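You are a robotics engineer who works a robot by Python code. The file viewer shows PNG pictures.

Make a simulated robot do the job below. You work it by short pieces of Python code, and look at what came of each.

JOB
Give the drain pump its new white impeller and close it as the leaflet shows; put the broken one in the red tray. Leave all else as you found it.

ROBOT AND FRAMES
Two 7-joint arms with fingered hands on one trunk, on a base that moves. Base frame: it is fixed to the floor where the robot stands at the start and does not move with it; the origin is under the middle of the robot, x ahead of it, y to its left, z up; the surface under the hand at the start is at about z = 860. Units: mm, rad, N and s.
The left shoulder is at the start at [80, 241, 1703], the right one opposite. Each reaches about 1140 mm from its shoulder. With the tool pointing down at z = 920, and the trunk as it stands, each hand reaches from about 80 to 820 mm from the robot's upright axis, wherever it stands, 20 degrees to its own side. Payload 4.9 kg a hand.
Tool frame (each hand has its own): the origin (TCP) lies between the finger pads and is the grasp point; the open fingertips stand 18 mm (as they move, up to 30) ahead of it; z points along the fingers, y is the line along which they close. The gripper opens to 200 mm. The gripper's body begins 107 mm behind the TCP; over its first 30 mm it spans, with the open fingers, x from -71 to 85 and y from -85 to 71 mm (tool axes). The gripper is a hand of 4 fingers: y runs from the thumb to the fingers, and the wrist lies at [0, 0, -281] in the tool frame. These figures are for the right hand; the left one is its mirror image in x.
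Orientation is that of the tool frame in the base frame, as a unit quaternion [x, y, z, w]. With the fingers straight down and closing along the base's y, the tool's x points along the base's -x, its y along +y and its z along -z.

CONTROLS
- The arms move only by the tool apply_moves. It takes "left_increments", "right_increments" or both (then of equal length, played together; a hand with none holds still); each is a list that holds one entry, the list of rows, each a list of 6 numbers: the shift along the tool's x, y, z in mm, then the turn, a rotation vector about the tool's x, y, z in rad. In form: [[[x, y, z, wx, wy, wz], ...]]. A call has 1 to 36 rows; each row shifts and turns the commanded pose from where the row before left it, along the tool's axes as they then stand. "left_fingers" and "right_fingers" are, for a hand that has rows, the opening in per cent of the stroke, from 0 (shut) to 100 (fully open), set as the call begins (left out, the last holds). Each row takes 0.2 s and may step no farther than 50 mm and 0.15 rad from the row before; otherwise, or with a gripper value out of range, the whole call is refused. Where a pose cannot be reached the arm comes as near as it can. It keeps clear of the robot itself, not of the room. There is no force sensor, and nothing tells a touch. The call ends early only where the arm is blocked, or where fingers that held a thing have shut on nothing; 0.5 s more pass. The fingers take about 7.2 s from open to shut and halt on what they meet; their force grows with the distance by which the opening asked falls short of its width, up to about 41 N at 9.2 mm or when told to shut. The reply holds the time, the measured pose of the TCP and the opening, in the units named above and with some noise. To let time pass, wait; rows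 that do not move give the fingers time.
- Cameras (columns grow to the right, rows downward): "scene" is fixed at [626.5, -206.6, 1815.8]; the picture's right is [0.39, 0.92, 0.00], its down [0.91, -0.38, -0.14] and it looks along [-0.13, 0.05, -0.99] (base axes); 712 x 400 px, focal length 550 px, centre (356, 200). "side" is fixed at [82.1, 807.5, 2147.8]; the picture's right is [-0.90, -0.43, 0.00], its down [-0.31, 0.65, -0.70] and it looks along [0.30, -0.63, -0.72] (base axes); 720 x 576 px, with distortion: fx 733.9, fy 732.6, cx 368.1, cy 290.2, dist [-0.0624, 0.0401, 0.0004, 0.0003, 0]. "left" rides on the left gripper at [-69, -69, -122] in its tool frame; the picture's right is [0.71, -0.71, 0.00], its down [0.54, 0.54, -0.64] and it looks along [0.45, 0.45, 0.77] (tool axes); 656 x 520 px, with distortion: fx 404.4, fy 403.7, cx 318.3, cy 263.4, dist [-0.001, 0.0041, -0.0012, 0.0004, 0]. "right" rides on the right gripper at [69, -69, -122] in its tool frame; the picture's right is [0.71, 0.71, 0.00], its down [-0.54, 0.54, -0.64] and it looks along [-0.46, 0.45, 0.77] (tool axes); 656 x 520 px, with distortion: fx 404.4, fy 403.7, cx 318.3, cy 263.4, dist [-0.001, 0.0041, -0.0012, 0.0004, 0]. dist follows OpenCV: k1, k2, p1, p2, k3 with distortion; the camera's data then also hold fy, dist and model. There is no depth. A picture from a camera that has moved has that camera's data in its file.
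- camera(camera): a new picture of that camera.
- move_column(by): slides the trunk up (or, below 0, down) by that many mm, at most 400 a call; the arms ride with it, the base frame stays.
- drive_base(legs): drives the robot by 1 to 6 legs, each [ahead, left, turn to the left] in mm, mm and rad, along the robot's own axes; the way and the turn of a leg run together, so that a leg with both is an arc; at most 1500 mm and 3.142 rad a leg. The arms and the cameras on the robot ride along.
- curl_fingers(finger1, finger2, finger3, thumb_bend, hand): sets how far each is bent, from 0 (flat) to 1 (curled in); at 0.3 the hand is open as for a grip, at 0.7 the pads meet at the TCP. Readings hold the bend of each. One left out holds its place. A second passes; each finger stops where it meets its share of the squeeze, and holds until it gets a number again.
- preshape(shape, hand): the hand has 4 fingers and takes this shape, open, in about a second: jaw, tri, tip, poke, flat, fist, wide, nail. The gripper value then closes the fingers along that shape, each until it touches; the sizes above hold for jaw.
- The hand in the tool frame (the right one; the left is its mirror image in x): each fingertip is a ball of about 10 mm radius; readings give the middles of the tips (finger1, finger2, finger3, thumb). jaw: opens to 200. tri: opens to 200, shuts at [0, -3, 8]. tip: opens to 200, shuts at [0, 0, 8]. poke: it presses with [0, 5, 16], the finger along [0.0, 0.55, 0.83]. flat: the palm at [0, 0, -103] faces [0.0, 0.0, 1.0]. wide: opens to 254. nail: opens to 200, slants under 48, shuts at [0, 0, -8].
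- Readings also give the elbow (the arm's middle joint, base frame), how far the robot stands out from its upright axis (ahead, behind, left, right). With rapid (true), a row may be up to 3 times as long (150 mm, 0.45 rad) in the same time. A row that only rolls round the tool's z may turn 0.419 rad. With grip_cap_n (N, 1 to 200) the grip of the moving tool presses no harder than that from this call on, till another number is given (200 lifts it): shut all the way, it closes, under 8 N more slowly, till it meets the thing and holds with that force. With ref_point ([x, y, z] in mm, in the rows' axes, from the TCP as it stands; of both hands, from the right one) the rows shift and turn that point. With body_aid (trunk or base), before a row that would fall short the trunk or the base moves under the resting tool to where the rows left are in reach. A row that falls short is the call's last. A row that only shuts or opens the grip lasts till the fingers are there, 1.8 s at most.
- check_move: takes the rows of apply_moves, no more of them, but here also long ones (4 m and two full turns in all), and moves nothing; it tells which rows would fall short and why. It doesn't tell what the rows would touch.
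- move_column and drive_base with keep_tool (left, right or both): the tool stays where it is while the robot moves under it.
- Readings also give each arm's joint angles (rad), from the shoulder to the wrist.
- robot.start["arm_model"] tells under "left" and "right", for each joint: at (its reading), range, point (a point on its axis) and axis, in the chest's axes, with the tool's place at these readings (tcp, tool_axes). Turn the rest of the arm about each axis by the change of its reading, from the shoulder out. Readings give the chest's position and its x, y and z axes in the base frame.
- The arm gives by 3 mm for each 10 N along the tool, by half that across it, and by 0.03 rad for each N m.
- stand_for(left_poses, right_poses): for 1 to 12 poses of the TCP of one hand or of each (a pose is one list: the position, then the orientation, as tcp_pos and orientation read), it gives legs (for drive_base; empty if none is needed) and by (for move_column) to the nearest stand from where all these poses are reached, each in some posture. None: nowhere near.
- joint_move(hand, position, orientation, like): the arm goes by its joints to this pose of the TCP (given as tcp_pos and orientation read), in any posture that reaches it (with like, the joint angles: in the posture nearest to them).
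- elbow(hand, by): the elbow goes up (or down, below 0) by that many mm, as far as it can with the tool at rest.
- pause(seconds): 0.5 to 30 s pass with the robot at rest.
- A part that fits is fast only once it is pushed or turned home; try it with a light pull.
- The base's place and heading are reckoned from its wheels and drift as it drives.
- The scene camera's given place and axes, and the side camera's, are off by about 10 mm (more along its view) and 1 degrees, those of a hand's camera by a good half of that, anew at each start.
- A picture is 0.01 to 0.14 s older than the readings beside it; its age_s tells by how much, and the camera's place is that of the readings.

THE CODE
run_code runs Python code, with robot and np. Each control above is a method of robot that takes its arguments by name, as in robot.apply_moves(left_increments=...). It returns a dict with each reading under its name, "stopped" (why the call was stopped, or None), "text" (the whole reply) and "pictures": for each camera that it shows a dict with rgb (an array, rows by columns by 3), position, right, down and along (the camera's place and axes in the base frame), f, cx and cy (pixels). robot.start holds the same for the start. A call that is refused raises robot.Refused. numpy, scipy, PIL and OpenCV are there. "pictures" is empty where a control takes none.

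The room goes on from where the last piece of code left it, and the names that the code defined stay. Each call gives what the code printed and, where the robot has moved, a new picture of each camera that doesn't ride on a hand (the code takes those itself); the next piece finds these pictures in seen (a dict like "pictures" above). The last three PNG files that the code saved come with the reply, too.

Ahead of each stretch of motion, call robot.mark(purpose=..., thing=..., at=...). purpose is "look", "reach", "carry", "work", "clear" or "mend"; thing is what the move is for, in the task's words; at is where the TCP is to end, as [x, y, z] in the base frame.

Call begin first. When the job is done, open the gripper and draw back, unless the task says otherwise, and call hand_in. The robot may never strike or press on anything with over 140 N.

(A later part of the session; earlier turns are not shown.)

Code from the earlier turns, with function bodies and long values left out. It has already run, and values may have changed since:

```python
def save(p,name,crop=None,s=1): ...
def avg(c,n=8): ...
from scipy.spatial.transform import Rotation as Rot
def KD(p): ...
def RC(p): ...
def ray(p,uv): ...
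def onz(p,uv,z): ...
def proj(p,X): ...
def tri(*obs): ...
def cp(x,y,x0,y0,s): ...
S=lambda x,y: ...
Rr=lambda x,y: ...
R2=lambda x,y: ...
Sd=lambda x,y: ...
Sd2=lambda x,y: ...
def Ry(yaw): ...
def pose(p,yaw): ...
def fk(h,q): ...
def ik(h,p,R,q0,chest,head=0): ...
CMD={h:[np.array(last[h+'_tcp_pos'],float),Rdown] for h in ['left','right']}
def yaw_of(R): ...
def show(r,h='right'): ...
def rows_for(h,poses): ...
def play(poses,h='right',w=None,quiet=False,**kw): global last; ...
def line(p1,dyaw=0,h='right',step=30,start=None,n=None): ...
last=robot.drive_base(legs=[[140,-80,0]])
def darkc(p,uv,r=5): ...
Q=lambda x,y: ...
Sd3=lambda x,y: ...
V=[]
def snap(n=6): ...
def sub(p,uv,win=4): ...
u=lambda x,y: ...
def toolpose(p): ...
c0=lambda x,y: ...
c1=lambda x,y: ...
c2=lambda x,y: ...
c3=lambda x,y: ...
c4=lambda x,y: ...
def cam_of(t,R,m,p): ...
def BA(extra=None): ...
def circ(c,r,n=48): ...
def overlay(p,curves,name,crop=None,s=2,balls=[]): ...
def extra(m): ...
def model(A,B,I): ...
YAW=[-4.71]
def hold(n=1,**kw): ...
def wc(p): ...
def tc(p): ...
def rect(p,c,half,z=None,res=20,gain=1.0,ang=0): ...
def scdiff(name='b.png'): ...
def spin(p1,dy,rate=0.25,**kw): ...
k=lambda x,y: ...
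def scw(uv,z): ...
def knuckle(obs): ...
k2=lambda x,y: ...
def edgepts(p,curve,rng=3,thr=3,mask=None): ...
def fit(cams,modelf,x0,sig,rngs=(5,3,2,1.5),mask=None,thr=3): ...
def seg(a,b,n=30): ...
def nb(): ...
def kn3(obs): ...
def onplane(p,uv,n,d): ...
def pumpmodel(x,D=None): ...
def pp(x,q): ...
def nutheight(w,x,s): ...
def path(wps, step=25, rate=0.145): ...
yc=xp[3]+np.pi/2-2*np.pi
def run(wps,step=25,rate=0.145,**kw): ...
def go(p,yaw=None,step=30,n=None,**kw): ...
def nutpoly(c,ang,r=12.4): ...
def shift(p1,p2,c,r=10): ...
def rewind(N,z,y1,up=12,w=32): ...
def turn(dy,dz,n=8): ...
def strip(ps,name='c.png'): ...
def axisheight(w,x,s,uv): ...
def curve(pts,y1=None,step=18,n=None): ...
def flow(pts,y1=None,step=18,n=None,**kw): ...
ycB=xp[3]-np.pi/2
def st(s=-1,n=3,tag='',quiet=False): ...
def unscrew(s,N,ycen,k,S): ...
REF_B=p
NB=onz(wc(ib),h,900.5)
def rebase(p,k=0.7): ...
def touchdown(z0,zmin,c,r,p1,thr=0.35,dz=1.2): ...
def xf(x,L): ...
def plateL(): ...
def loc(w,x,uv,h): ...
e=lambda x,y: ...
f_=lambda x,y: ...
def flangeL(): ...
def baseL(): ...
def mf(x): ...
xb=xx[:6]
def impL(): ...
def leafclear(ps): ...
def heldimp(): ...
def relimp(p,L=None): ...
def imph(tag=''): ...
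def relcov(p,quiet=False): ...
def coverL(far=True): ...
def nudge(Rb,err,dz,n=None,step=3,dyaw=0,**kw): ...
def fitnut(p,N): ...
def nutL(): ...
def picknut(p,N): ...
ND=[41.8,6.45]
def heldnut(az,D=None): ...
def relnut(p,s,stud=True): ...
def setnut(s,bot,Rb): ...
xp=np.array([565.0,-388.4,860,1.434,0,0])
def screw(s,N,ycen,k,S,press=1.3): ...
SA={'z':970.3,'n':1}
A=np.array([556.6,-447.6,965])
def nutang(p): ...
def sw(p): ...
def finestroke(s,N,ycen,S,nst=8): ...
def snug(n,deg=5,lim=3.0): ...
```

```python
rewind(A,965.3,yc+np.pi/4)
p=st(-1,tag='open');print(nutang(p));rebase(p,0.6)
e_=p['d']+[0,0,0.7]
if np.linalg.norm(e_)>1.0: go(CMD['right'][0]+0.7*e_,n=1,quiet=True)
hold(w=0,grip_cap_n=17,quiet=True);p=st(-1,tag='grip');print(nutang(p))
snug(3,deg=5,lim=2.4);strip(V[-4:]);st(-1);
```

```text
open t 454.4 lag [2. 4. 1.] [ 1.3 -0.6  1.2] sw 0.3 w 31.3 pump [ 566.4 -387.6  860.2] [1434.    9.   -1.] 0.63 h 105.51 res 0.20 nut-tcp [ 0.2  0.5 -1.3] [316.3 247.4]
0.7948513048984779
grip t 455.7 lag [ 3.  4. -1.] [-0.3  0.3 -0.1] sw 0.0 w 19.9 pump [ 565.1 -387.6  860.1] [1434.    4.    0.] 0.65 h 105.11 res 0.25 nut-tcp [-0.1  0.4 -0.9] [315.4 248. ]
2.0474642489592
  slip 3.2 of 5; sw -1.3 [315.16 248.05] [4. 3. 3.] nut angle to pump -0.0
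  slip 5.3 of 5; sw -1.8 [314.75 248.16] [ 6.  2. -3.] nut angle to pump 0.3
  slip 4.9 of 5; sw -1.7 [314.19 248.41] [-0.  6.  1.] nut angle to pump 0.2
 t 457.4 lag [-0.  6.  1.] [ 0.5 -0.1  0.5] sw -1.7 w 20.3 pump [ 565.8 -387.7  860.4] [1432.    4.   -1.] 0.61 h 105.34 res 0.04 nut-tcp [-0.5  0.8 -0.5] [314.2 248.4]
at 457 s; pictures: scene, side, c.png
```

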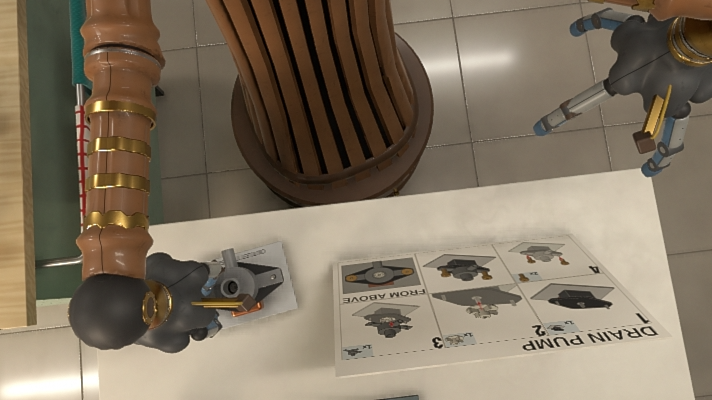

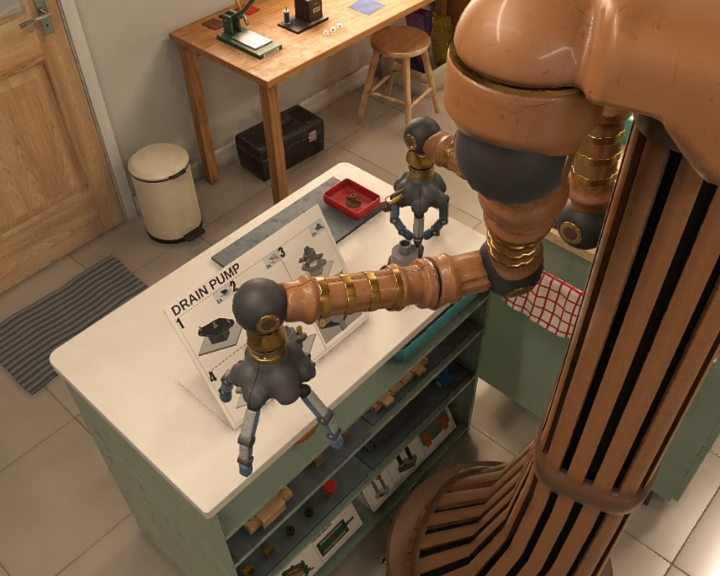

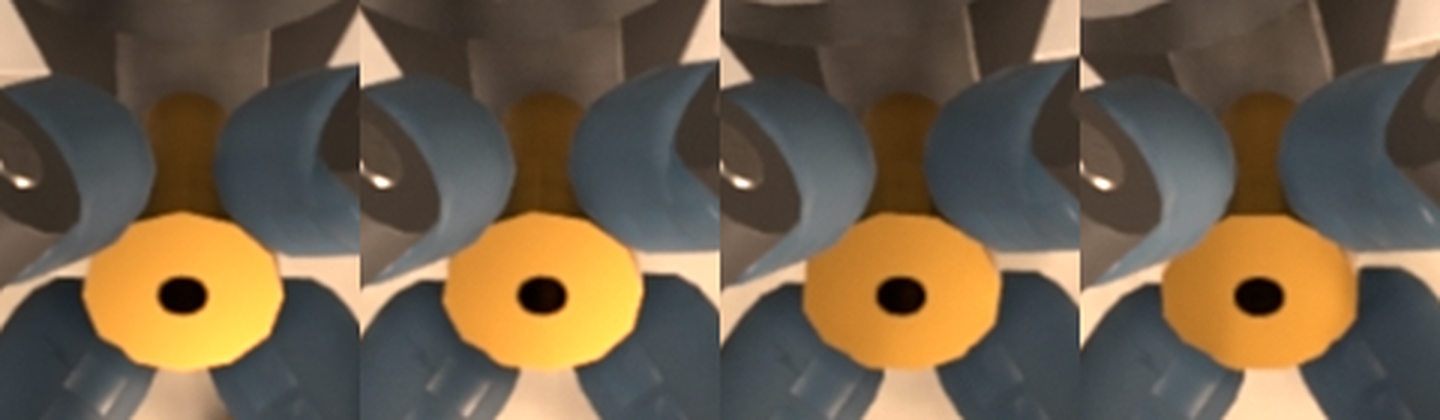

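```python
robot.mark(purpose='clear',thing='right brass nut',at=[556.6,-447.6,995])
go(CMD['right'][0]+[0,0,0.5],YAW[0]+0.14,n=2,w=32,quiet=True)
go((*CMD['right'][0][:2],995),step=10,quiet=True);p=st(-1,tag='above');rebase(p)
robot.mark(purpose='reach',thing='left brass nut',at=[551,-575,901.5])
flow([(555,-500,1005),(551,-570,990),(551,-575,930)],-0.9,step=18,w=34)
p=snap(6);rebase(p)
q1,q2=picknut(p,NB)
robot.mark(purpose='carry',thing='left brass nut',at=[573.6,-329,970])
go(CMD['right'][0]+[0,0,15],step=7,quiet=True);q3=snap(3);rebase(q3)
strip([q1,q2,q3,REF_B])
```

```text
above t 459.4 lag [ 4.  2. -2.] [-0.7  0.3  0. ] sw -0.2 w 31.8 pump [ 564.7 -387.7  860.2] [1438.   -3.    3.] 0.61 h 104.95 res 0.37 nut-tcp [  0.3   1.1 -29.7] [322.9 253.6]
t 462.2 stop None pos [ 550.2 -575.3  930.5] cmd [ 551. -575.  930.] yaw -0.896 z [-6.  1.] w 33.8 q [ 0.24 -0.09  0.38  1.66  0.03 -1.58 -1.29]
[ 551.16 -575.24  901.28    2.77    0.     -0.  ] 0.967391304347826 -0.25780936763821316
t 463.6 stop None pos [ 549.8 -573.7  901.9] cmd [ 551.64 -575.3   901.5 ] yaw -1.158 z [-1.  6.] w 33.8 q [ 0.25 -0.08  0.37  1.58  0.03 -1.5  -1.04]
off [-0.53  0.11  0.01] [-1.12  0.34  0.84]
t 464.9 stop None pos [ 550.  -573.7  901.9] cmd [ 551.64 -575.3   901.5 ] yaw -1.158 z [2. 3.] w 21.7 q [ 0.25 -0.08  0.37  1.58  0.03 -1.5  -1.04]
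at 466 s; pictures: scene, side, c.png
```

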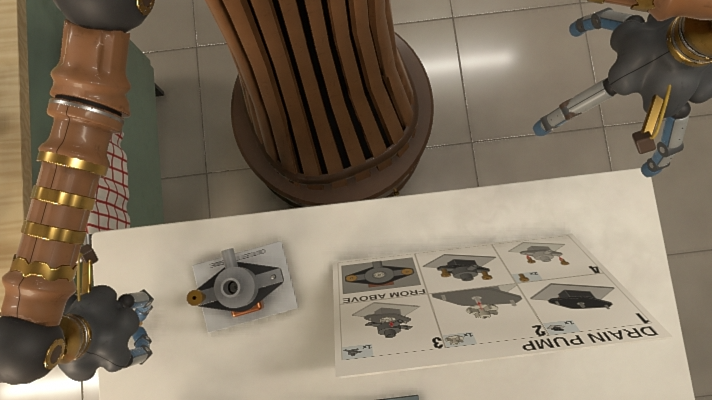

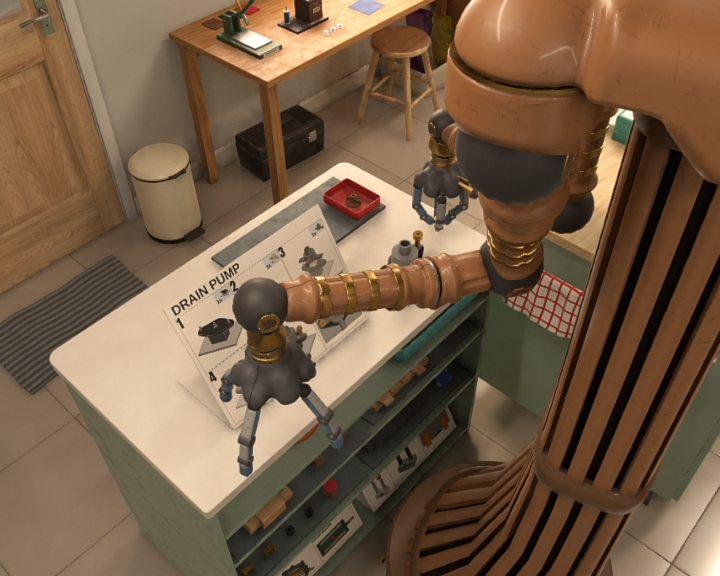

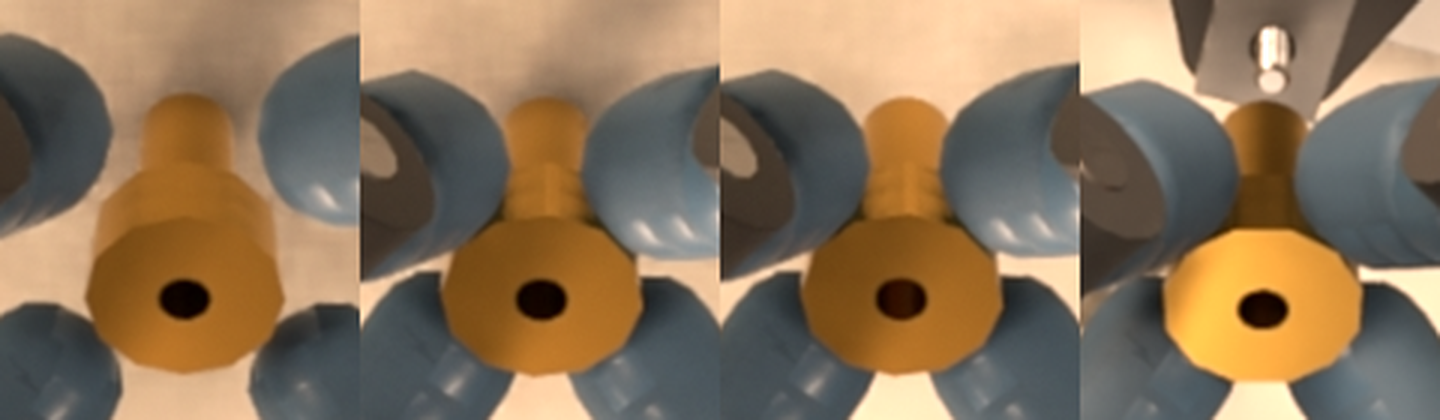

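```python
pts=[(551,-575,1050),(560,-480,1065),(573.6,-329,1080),(573.6,-329,994)]
ps,dy=curve(pts,ycB+np.pi/3,20);print([(round(a[1]),round(a[2])) for a,b in ps],leafclear(ps))
assert all(a[2]>1028 for a,b in ps if -475<a[1]<-360)
flow(pts,ycB+np.pi/3,step=20)
def relnut(p,s,dz=-0.3):
    w=wc(p);t,R=toolpose(p)
    x_,g=fit(w,lambda x:xf(x,plateL()+flangeL())+xf(x,coverL()[:3]),[*xb[:4],-0.008,-0.002],[3,3,1,.01,.003,.003],rngs=(5,3,1.5))
    xn,g1=fitnut(p,t+[0,0,dz]);az=yaw_of(Rot.from_matrix(R))+1.25*np.pi-xn[3];c=onz(w,proj(w,xn[:3])[0],t[2]+dz)
    y_,g2=fit(w,lambda y:xf([y[0],y[1],c[2],*y[2:]],heldnut(az)),[c[0],c[1],xn[3],0,0],[2,2,.1,.03,.03],rngs=(4,2,1.5));xn=np.r_[y_[:2],c[2],y_[2:]]
    Rb=Rot.from_rotvec([x_[4],x_[5],0])*Rot.from_euler('z',x_[3]);o=pp(x_,(s*59.7,0,0))
    bot=Rb.inv().apply(pp(xn,(0,0,-ND[0]))-o);top=Rb.inv().apply(xn[:3]-o)
    print('base',x_[:3],x_[3:]*1000,'%.2f'%g,'nut-tcp',xn[:3]-t,xn[4:]*1000,'%.2f'%g2,'\n  bottom',bot,'top',top,'pix',darkc(p,(316,250),12))
    p['ov']=xf(xn,heldnut(az))+xf(x_,[circ((s*59.7,0,76.3),2.5),circ((s*59.7,0,62.8),4)]+flangeL())+pumpmodel(x_)[:7]
    return x_,xn,bot,Rb
for hh in (106.54,107.81): relnut([v for v in V if v.get('h') and abs(v['h']-hh)<0.006 and v['tcp'][1]>-340][0],1,-0.7)
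p=snap(6);x_,xn,bot,Rb=relnut(p,1);overlay(wc(p),p['ov'],'a.png',(220,100,420,300),5)
```

```text
[(-575, 927), (-574, 940), (-571, 956), (-566, 974), (-558, 991), (-546, 1009), (-529, 1024), (-510, 1036), (-488, 1045), (-465, 1051), (-442, 1054), (-419, 1055), (-397, 1053), (-376, 1049), (-358, 1041), (-344, 1031), (-334, 1018), (-330, 1005), (-329, 994)] (np.float64(197.51895639601247), np.float64(145.6486076450242))
t 470.0 stop None pos [ 573.5 -328.   993.1] cmd [ 573.6 -329.   994. ] yaw 0.909 z [-4.  5.] w 21.4 q [-0.14 -0.24  0.13  1.95  0.04 -1.72 -2.46]
base [ 565.99 -388.28  860.24] [1435.82   -9.92   -2.38] 0.69 nut-tcp [-0.04 -0.13 -0.7 ] [12.5  -2.84] 0.87 
  bottom [-0.07 -0.26 66.21] top [ -1.    -0.37 108.  ] pix [316.7  248.97]
base [ 565.15 -387.97  860.46] [1441.21  -10.93   -2.94] 0.66 nut-tcp [-0.4  -0.49 -0.7 ] [12.09 -2.24] 0.86 
  bottom [ 0.07 -0.22 67.31] top [ -0.88  -0.37 109.1 ] pix [317.69 248.36]
base [ 566.28 -388.03  860.89] [1443.38  -14.35    3.2 ] 0.63 nut-tcp [ 0.46 -0.33 -0.3 ] [31.22 11.08] 0.67 
  bottom [ 0.88  0.36 91.1 ] top [ -0.97  -0.2  132.85] pix [315.26 249.27]
at 470 s; pictures: scene, side, a.png
```

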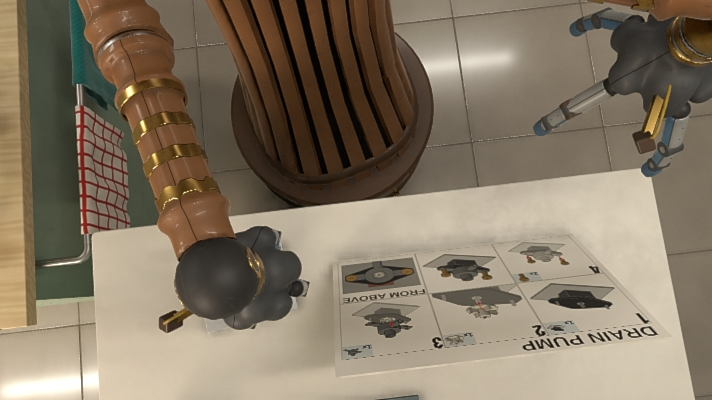

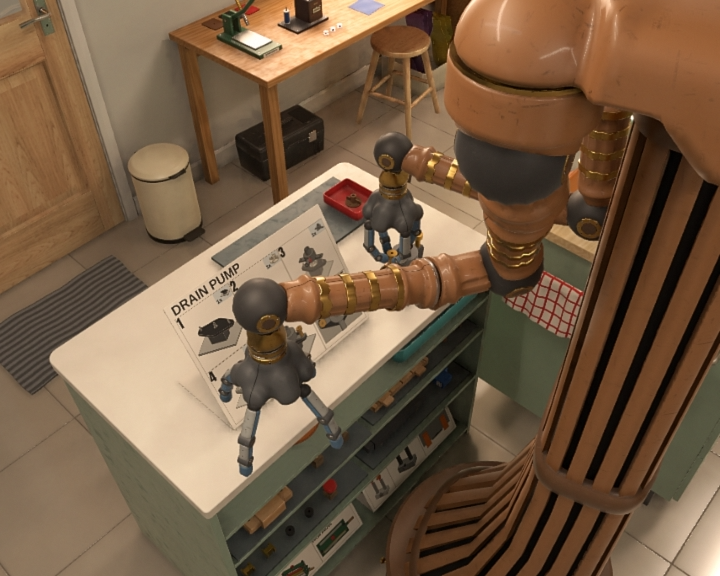

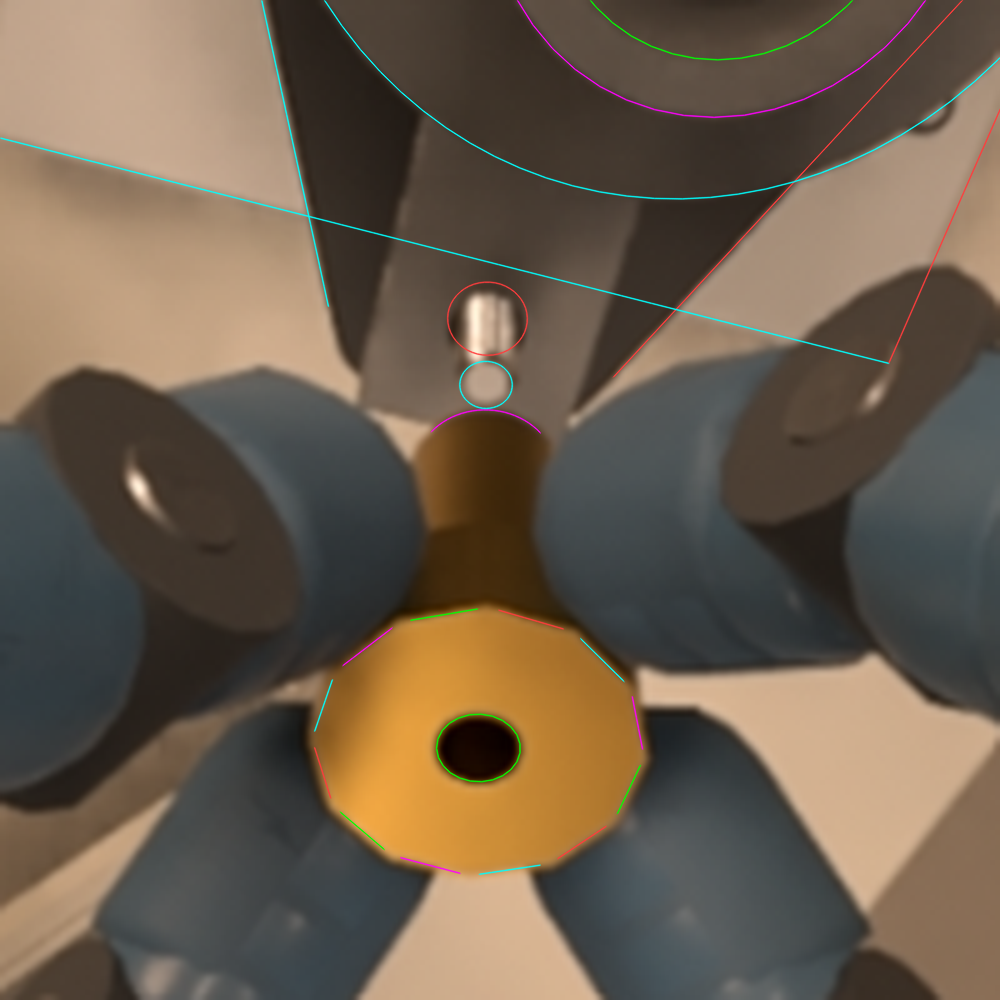

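```python
NBI=np.array([0,0.2,0])
nudge(Rb,0.7*(bot+NBI),77.8-bot[2])
p=snap(4);x_,xn,bot,Rb=relnut(p,1)
e_=bot+NBI;d=Rb.apply([-0.6*e_[0],-0.6*e_[1],0]);d[2]=0;c_=CMD['right'][0]+d
play([(c_+[0,0,dz],CMD['right'][1]) for dz in (-0.3,-1,-2,-3.5,-5)])
p=snap(4);x_,xn,bot,Rb=relnut(p,1);overlay(wc(p),p['ov'],'a.png',(220,100,420,300),4)
```

```text
t 471.3 stop None pos [ 573.1 -329.1  980.2] cmd [ 573.91 -329.66  980.7 ] yaw 0.907 z [-5.  6.] w 21.4 q [-0.14 -0.24  0.13  1.92  0.04 -1.68 -2.46]
base [ 566.   -388.67  860.39] [1448.17  -15.03    1.68] 0.56 nut-tcp [ 0.41 -0.39 -0.3 ] [35.58 10.6 ] 0.63 
  bottom [-0.06 -0.31 78.65] top [ -2.11  -0.94 120.4 ] pix [315.4  249.14]
t 472.8 stop None pos [ 571.8 -329.4  975.1] cmd [ 573.85 -329.62  975.7 ] yaw 0.907 z [-5.  6.] w 21.4 q [-0.14 -0.24  0.13  1.9   0.04 -1.67 -2.46]
base [ 565.36 -388.29  860.29] [1448.45  -14.24    0.83] 0.58 nut-tcp [ 0.43 -0.41 -0.3 ] [34.97 10.68] 0.63 
  bottom [-0.09  0.36 73.6 ] top [ -2.08  -0.3  115.35] pix [315.32 249.16]
at 473 s; pictures: scene, side, a.png
```

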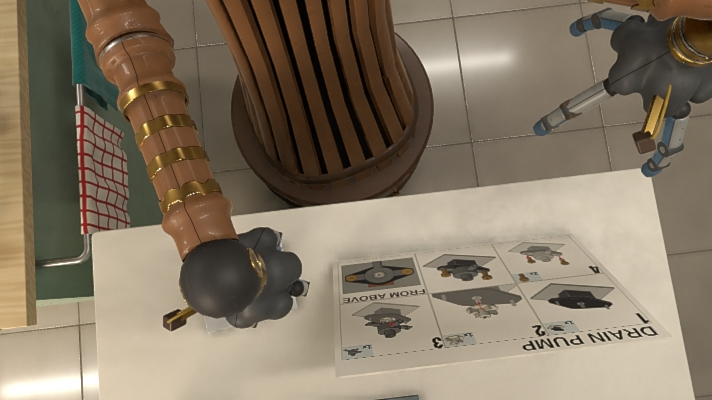

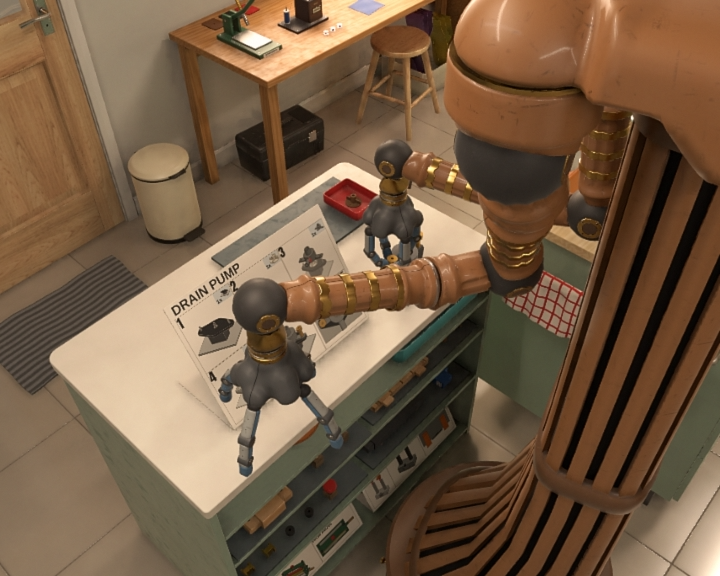

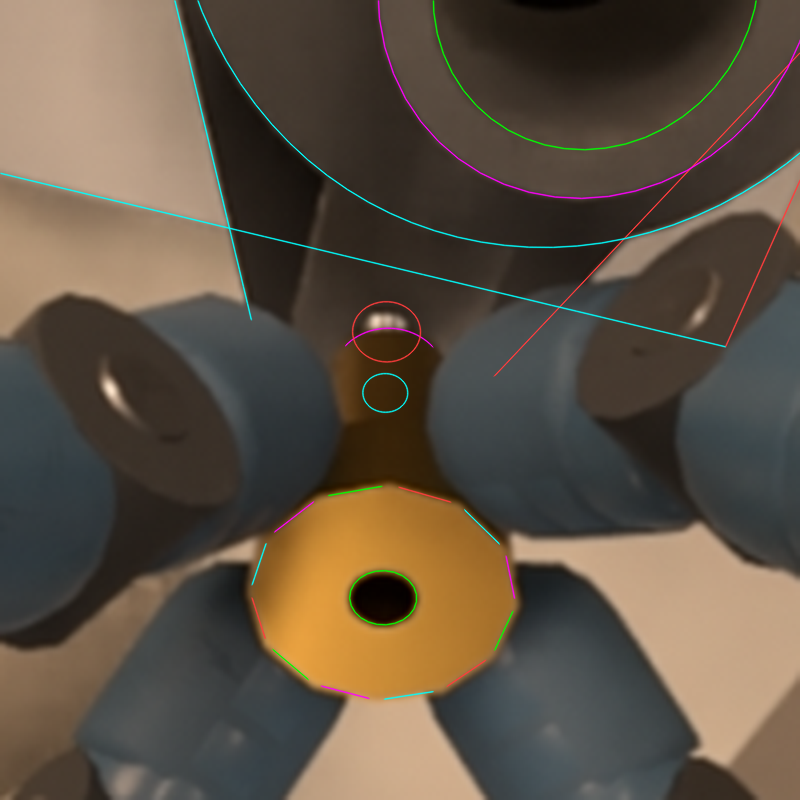

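```python
robot.mark(purpose='work',thing='left brass nut',at=[573.6,-329,965])
nudge(Rb,(-1.0,0.2),-7.8,n=5);pa=st(1,tag='down')
turn(-2*np.pi/3,-0.5);pb=st(1,tag='end')
SB={'z':969.3,'n':1};B=np.array([573.7,-328.9,965])
if abs(pb['sw'])<3 and pa['h']<109: p=screw(1,B,ycB,3,SB,press=1.8)
strip(V[-4:])
```

```text
t 474.3 stop None pos [ 572.2 -328.1  968.5] cmd [ 574.17 -328.65  967.9 ] yaw 0.907 z [-5.  6.] w 21.3 q [-0.14 -0.24  0.13  1.89  0.04 -1.65 -2.46]
down t 474.3 lag [ 6.  5. -1.] [-1.3  0.4 -0.1] sw 0.1 w 21.3 pump [ 565.2 -387.9  860.1] [1439.  -11.    2.] 0.69 h 107.68 res 0.35 nut-tcp [ 0.4  0.7 -0.7] [315.8 250.7]
end t 476.2 lag [-0. -1. -5.] [-0.3 -1.  -0.7] sw -0.4 w 21.3 pump [ 564.9 -389.3  859.3] [1433.  -14.    6.] 0.67 h 109.13 res 1.21 nut-tcp [-0.1  0.9  0.8] [315.2 251. ]
  grip [315.21 250.21] -0.0 19.6 h 108.80
end  t 482.8 lag [ 1.  4. -2.] [0.8 0.1 0.3] sw -0.3 w 20.2 pump [ 566.  -388.3  861.9] [1430.  -13.  -24.] 0.65 h 110.85 res 0.15 nut-tcp [-2.8  0.8  4.2] [314.9 251.3]
  grip [315.02 250.49] 0.4 18.9 h 107.05
end  t 489.5 lag [7. 4. 1.] [-0.4  0.1  0.7] sw 0.4 w 18.8 pump [ 564.4 -389.1  858.8] [1431.  -12.   11.] 0.71 h 108.31 res 0.90 nut-tcp [ 1.1 -0.1 -1.1] [314.8 250.9]
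  grip [317.16 247.74] 0.3 19.6 h 107.47
end  t 496.0 lag [-2.  0. -5.] [ 0.2 -1.7 -0.4] sw -0.7 w 19.7 pump [ 564.6 -388.9  859. ] [1431.  -12.    7.] 0.68 h 108.09 res 1.15 nut-tcp [ 0.5  1.4 -1. ] [317.1 248.7]
at 496 s; pictures: scene, side, c.png
```

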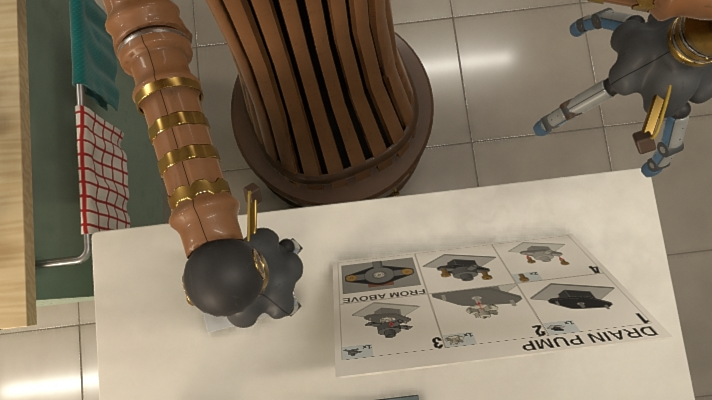

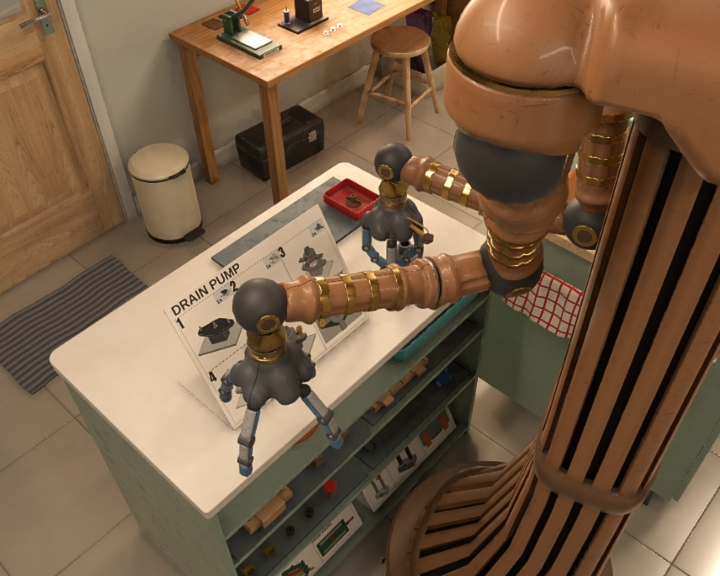

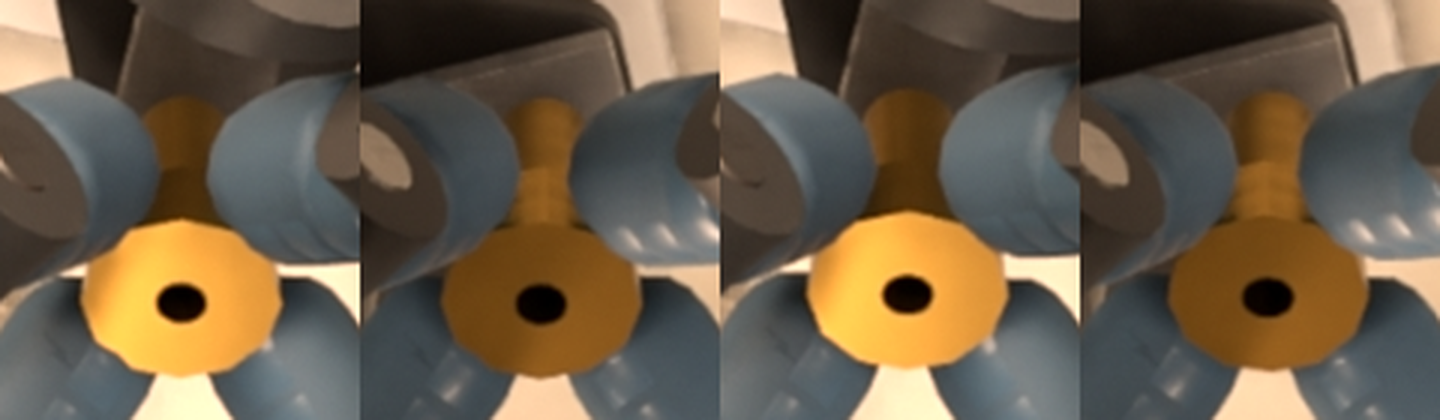

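```python
ends=[v for v in V if 'hole' in v and v['tcp'][1]>-340 and abs(yaw_of(Rot.from_quat(v['quat']))-(ycB-np.pi/3))<0.03 and v['w']<25]
ref=ends[0]
def relh(v):
    s=shift(ref,v,(336,161),7);return (v['hole'][1]-ref['hole'][1]-1.45*s[0][1])/1.5,s
for v in ends: print(relh(v))
```

```text
(np.float64(0.0), (array([0., 0.]), 1.0))
(np.float64(0.6577107840718214), (array([ 0.5 , -0.88]), 0.993))
(np.float64(0.8475706159199564), (array([-0.12, -2.25]), 0.992))
(np.float64(1.0281671562505341), (array([-0.38, -1.5 ]), 0.991))
(np.float64(1.6906381557352688), (array([-0.62, -3.38]), 0.987))
(np.float64(2.185293193936316), (array([-1.  , -3.62]), 0.986))
(np.float64(2.1369703321204345), (array([-0.75, -1.  ]), 0.994))
(np.float64(2.523509530368013), (array([-2.5, -2. ]), 0.988))
(np.float64(2.6809170404618765), (array([ 0.75, -1.  ]), 0.99))
(np.float64(3.0604265539325675), (array([-0.5 , -3.12]), 0.988))
(np.float64(3.4728844604919833), (array([ 0.12, -3.25]), 0.993))
(np.float64(4.053335425402239), (array([-2.25, -2.  ]), 0.992))
(np.float64(4.674034269341124), (array([-1.62, -2.38]), 0.979))
(np.float64(3.4352933431244534), (array([-1.62, -0.88]), 0.977))
(np.float64(2.783668788354271), (array([-2.25, -0.5 ]), 0.972))
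(np.float64(3.2402354292844016), (array([ 0.38, -2.5 ]), 0.971))
at 496 s; pictures: none, as the robot has not moved
```

```python
n0=len(V)
p=screw(1,B,ycB,7,SB,press=0.5);strip(V[-4:]);print(SB)
print([round(relh(v)[0],2) for v in V[n0+1::2]])
```

```text
grip [316.59 251.5 ] -0.2 16.9 h 106.42
end  t 502.8 lag [ 4.  3. -3.] [-0.7  0.2 -0.8] sw -0.6 w 17.9 pump [ 564.7 -388.2  859. ] [1428.  -12.    6.] 0.71 h 107.87 res 1.13 nut-tcp [ 0.9  1.  -0.5] [316.7 250.8]
  grip [316.13 251.04] -0.2 21.6 h 106.08
end  t 509.5 lag [ 6.  3. -0.] [-0.5  0.2 -0.6] sw -0.2 w 21.6 pump [ 564.4 -388.3  859. ] [1449.   -7.   10.] 0.68 h 108.69 res 0.68 nut-tcp [-0.3  0.8  0.6] [316.  250.2]
  grip [315.9  250.78] -0.1 22.4 h 105.74
end  t 516.2 lag [  3.   0. -10.] [-0.3  0.1 -1.7] sw -0.4 w 21.6 pump [ 564.8 -388.7  858.3] [1450.   -7.   11.] 0.64 h 108.36 res 0.60 nut-tcp [-0.6  0.2  0.5] [314.5 249.9]
  grip [315.84 252.66] -0.4 20.1 h 105.44
end  t 522.9 lag [ 2. -1. -2.] [ 0.2  0.4 -1. ] sw -0.7 w 19.1 pump [ 565.7 -388.3  860.4] [1431.  -15.  -20.] 0.63 h 108.85 res 0.40 nut-tcp [-2.   1.2  3.2] [316.  251.1]
  grip [316.2 251.3] -0.2 21.5 h 106.25
end  t 529.8 lag [ 3.  6. -2.] [-0.3  0.  -1.2] sw -0.1 w 21.7 pump [ 564.9 -389.2  858.9] [1429.  -12.   13.] 0.74 h 106.30 res 0.70 nut-tcp [ 1.2  0.3 -1.2] [316.4 250.7]
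  grip [315.77 252.21] -0.6 19.7 h 104.65
end  t 536.4 lag [ 0.  1. -4.] [ 0.1  0.1 -1.4] sw -0.2 w 20.3 pump [ 565.5 -389.   860.2] [1432.  -16.  -14.] 0.60 h 108.24 res 0.15 nut-tcp [-1.4  0.4  3.1] [315.4 252.6]
  grip [316.05 250.99] 0.0 19.5 h 104.54
end  t 543.9 lag [7. 6. 1.] [ 0.4 -0.2 -0.7] sw 0.4 w 19.6 pump [ 564.8 -388.6  860. ] [1430.  -11.    4.] 0.70 h 105.97 res 1.24 nut-tcp [-0.4  0.9  0.1] [314.8 249.2]
{'z': 965.9999999999995, 'n': 11}
[np.float64(2.23), np.float64(1.99), np.float64(2.35), np.float64(1.82), np.float64(1.11), np.float64(1.24), np.float64(0.91)]
at 544 s; pictures: scene, side, c.png
```

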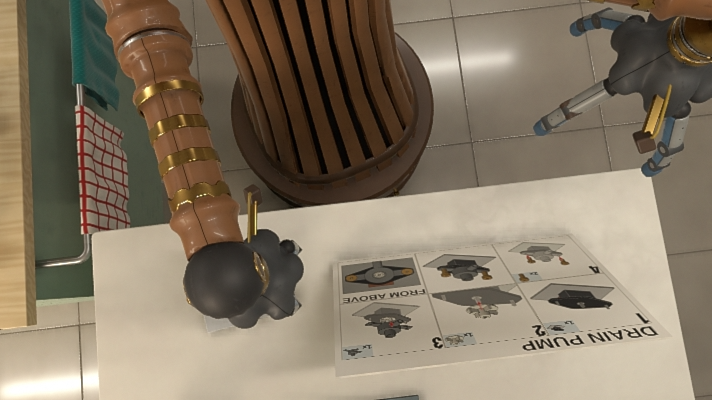

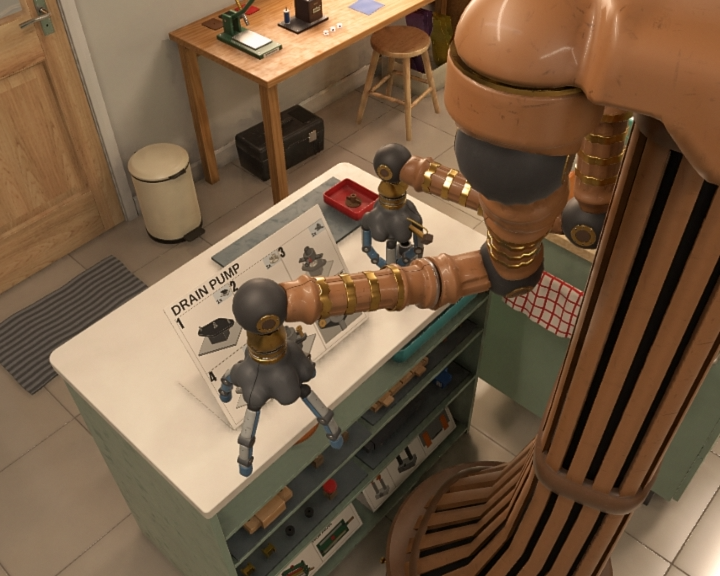

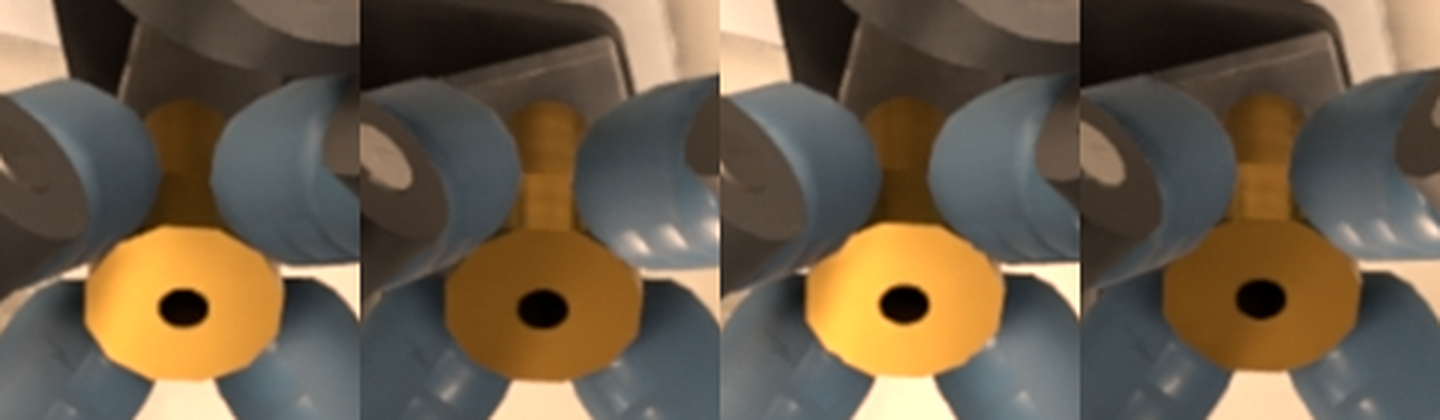

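```python
SB['z']=966.0
for i in range(3):
    if finestroke(1,B,ycB,SB): break
    SB['z']=966.0
strip(V[-4:]);print(np.degrees(YAW[0]-ycB),(nutang(V[-1])+np.degrees(YAW[0]+1.25*np.pi-xp[3])+15)%30-15)
```

```text
grip [318.56 253.  ] 0.5 19.1 h 104.10 ang 7.3
    0 slip 0.3 sw 0.3 [318.57 252.51]
    1 slip 1.9 sw -0.0 [319.13 252.41]
    2 slip 1.6 sw -0.0 [319.28 252.44]
    3 slip 2.5 sw -1.1 [320.35 248.88]
    4 slip -3.1 sw 0.1 [318.46 251.67]
    5 slip -0.4 sw 0.1 [318.45 251.49]
    6 slip -1.8 sw 0.2 [318.36 251.22]
    7 slip -2.3 sw 0.2 [318.08 250.97]
end  t 555.9 lag [ 0. 10. -1.] [-1.9 -0.6 -0.8] sw 0.2 w 19.3 pump [ 564.2 -387.8  861.4] [1429.  -16.  -19.] 0.64 h 107.88 res 0.46 nut-tcp [-1.9  2.   3.6] [318.1 251. ]
  grip [315.17 252.12] 0.0 20.0 h 105.95 ang 9.3
    0 slip 3.9 sw -1.2 [316.03 251.79]
    1 slip 3.8 sw -0.4 [316.18 251.1 ]
    2 slip 4.6 sw -0.3 [316.03 251.15]
    3 slip 14.2 sw -1.4 [318.47 248.43]
3.1805546814635168e-15 8.344021764884246
at 565 s; pictures: scene, side, c.png
```

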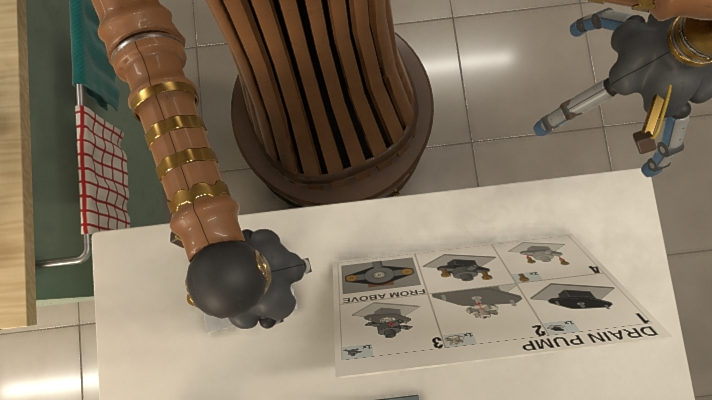

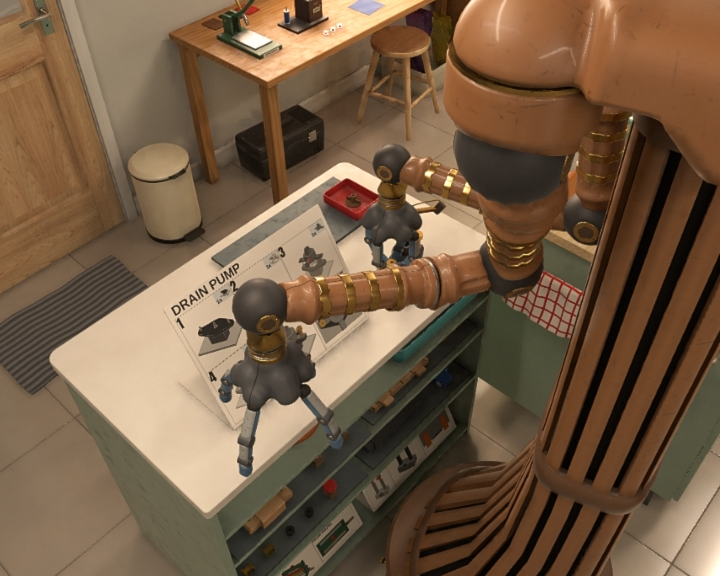

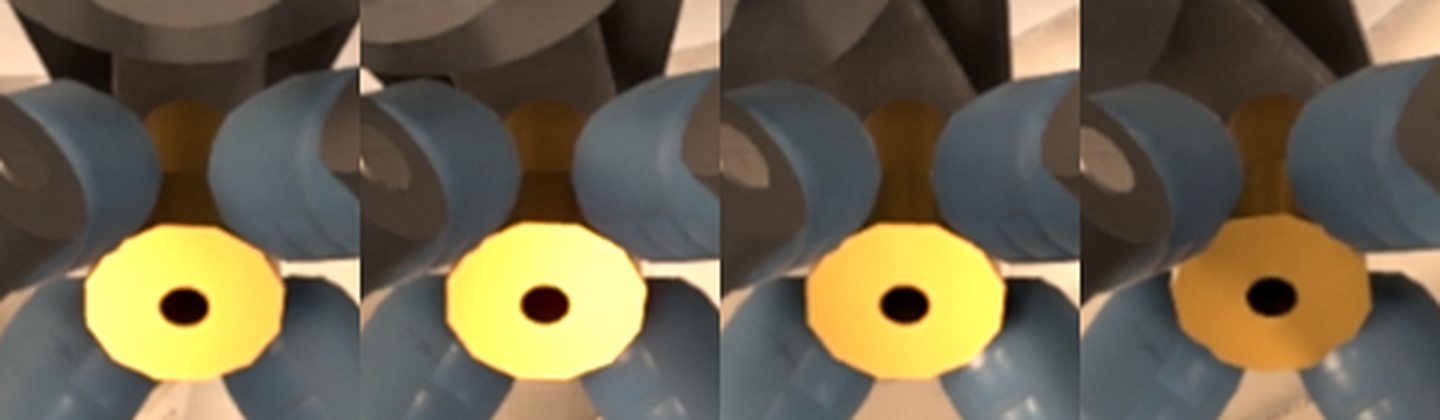

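```python
def snug2(n,deg):
    a=nutang(V[-1]);k=0
    for i in range(n):
        turn(-np.radians(deg),0.0,n=2);p=snap(2);b=nutang(p);d=(b-a+12)%30-12;a=b
        print('  slip %.1f of %d; sw %.1f'%(d,deg,sw(p)),darkc(p,(316,249),12),p['tips'][:,:2].ravel(),'nut angle to pump %.1f'%((b+np.degrees(YAW[0]+1.25*np.pi-xp[3])+15)%30-15))
        k=k+1 if d>0.7*deg else 0
        if abs(sw(p))>2.5 or k>=2: break
snug2(6,10);strip(V[-4:]);print(np.degrees(YAW[0]-ycB))
```

```text
slip -1.7 of 10; sw -0.1 [317.3  250.35] [ 18.8  -0.1  -0.8  19.  -18.5   0.9   0.  -18.6] nut angle to pump -3.4
  slip 0.7 of 10; sw -0.1 [316.83 250.43] [ 18.8  -0.1  -0.8  19.  -18.5   0.9   0.  -18.6] nut angle to pump -12.7
  slip 4.9 of 10; sw -0.5 [316.72 250.01] [ 18.8  -0.1   0.4  19.2 -18.5   0.9   0.  -18.6] nut angle to pump 12.2
  slip 3.2 of 10; sw -1.3 [317.04 249.52] [ 20.1  -0.8   2.3  19.3 -17.7   0.7   0.  -18.6] nut angle to pump 5.4
  slip 1.3 of 10; sw -1.3 [317.26 249.42] [ 18.6  -0.8   2.3  19.3 -17.7   0.7  -0.2 -17.7] nut angle to pump -3.3
  slip 4.1 of 10; sw -1.3 [317.35 249.39] [ 19.2  -0.8   2.3  19.3 -17.7   0.7  -0.2 -17.7] nut angle to pump -9.1
-59.99999999999999
at 570 s; pictures: scene, side, c.png
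```

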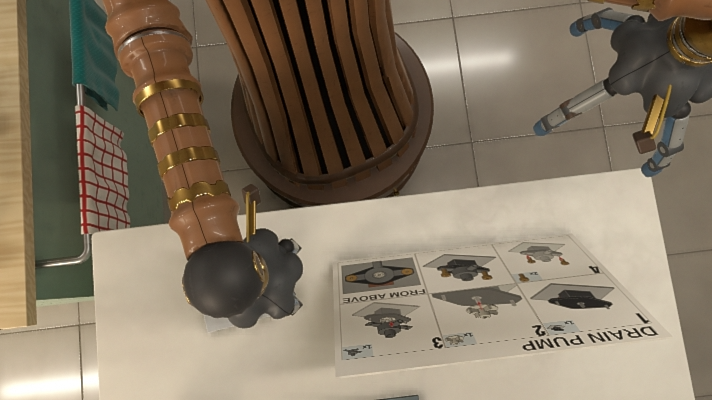

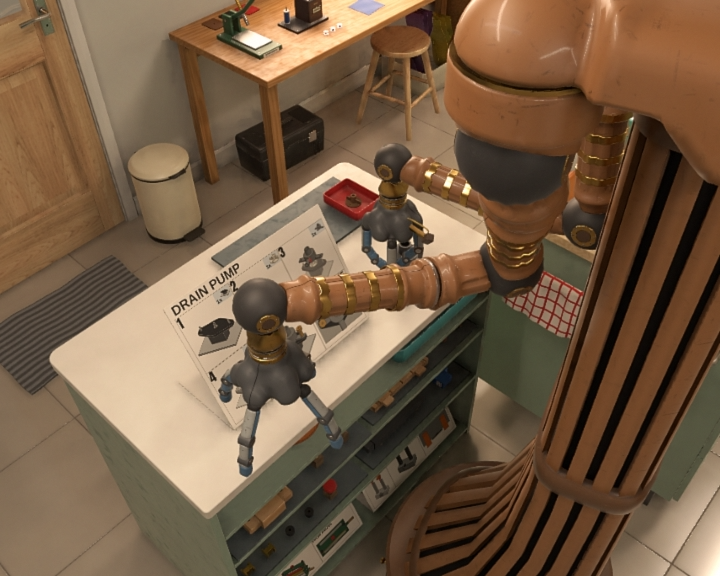

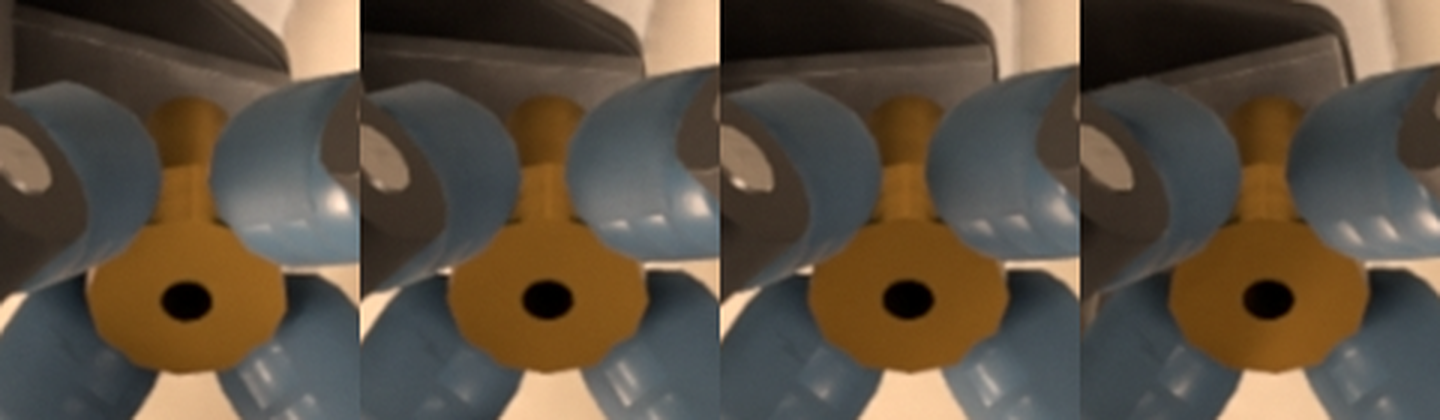

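```python
rewind(B,966.3,ycB+np.radians(60))
hold(w=0,grip_cap_n=17,quiet=True);p=st(1,tag='grip');print(nutang(p))
snug2(6,6);strip(V[-4:]);print(np.degrees(YAW[0]-ycB))
```

```text
grip t 574.7 lag [ 3.  5. -1.] [ 0.5  0.  -1.9] sw 1.0 w 19.9 pump [ 566.  -387.5  859.3] [1435.  -11.   -1.] 0.65 h 103.71 res 0.16 nut-tcp [-0.2  1.7 -2.1] [316.6 250.8]
9.200264368823394
  slip 5.0 of 6; sw -0.8 [317.28 250.33] [ 19.6  -0.7   1.   18.5 -18.6   0.7   0.4 -18.3] nut angle to pump -7.0
  slip 4.7 of 6; sw -2.4 [317.96 250.24] [ 19.1  -2.2   2.7  18.4 -17.4   2.2   0.4 -18.3] nut angle to pump -8.3
47.99999999999999
at 576 s; pictures: scene, side, c.png
```

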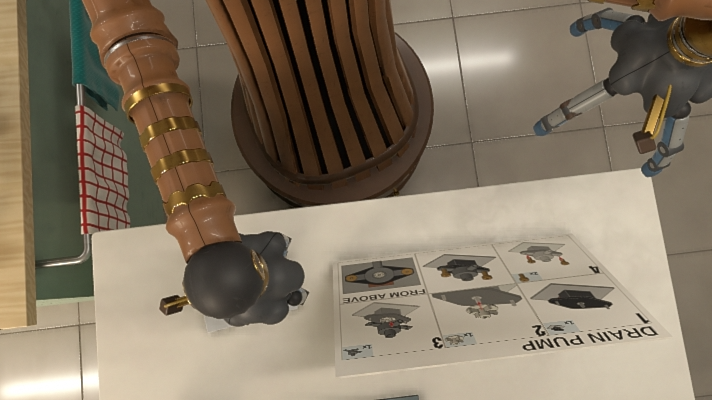

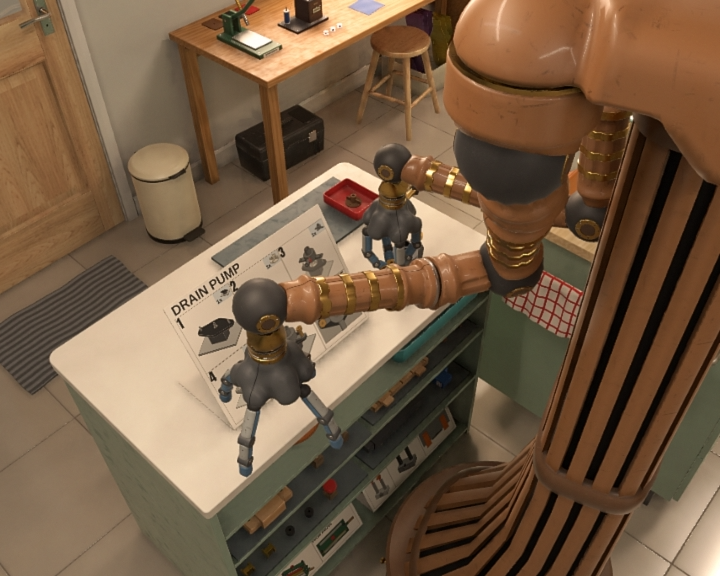

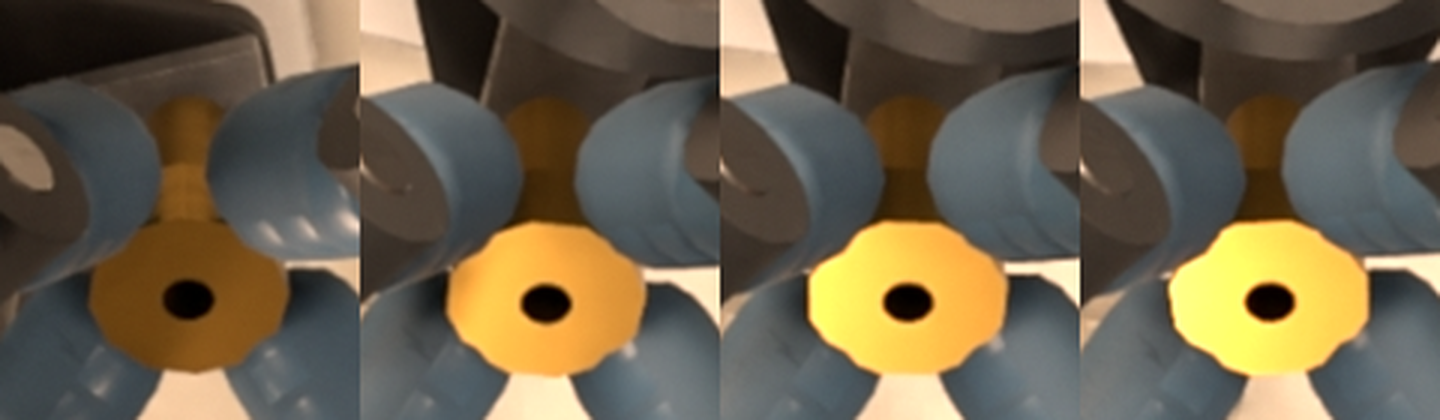

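```python
a=nutang(V[-1])
for i in range(3):
    turn(-np.radians(4),-0.5,n=2);p=snap(3);b=nutang(p);t,R=toolpose(p)
    print('slip %.1f sw %.1f'%((b-a+12)%30-12,sw(p)),darkc(p,(316,249),12),p['tips'][:,:2].ravel(),'nut angle to pump %.1f'%((b+np.degrees(YAW[0]+1.25*np.pi-xp[3])+15)%30-15),((Rot.from_matrix(R)*CMD['right'][1].inv()).as_rotvec()*1000).round(0));a=b
    if abs(sw(p))>3.2: break
strip(V[-4:])
```

```text
slip 3.7 sw -2.3 [317.7  250.54] [ 18.7  -2.1   2.7  18.4 -17.4   2.2   0.4 -18.3] nut angle to pump -8.6 [6. 2. 5.]
slip 4.3 sw -2.4 [317.91 250.79] [ 18.7  -2.1   3.   19.6 -17.4   2.2   0.4 -18.3] nut angle to pump -8.4 [2. 5. 7.]
slip 2.1 sw -1.3 [317.7  250.68] [ 18.8  -0.7   2.1  19.1 -18.5   1.1   0.4 -18.3] nut angle to pump -10.3 [ 2.  1. 12.]
at 579 s; pictures: scene, side, c.png
```

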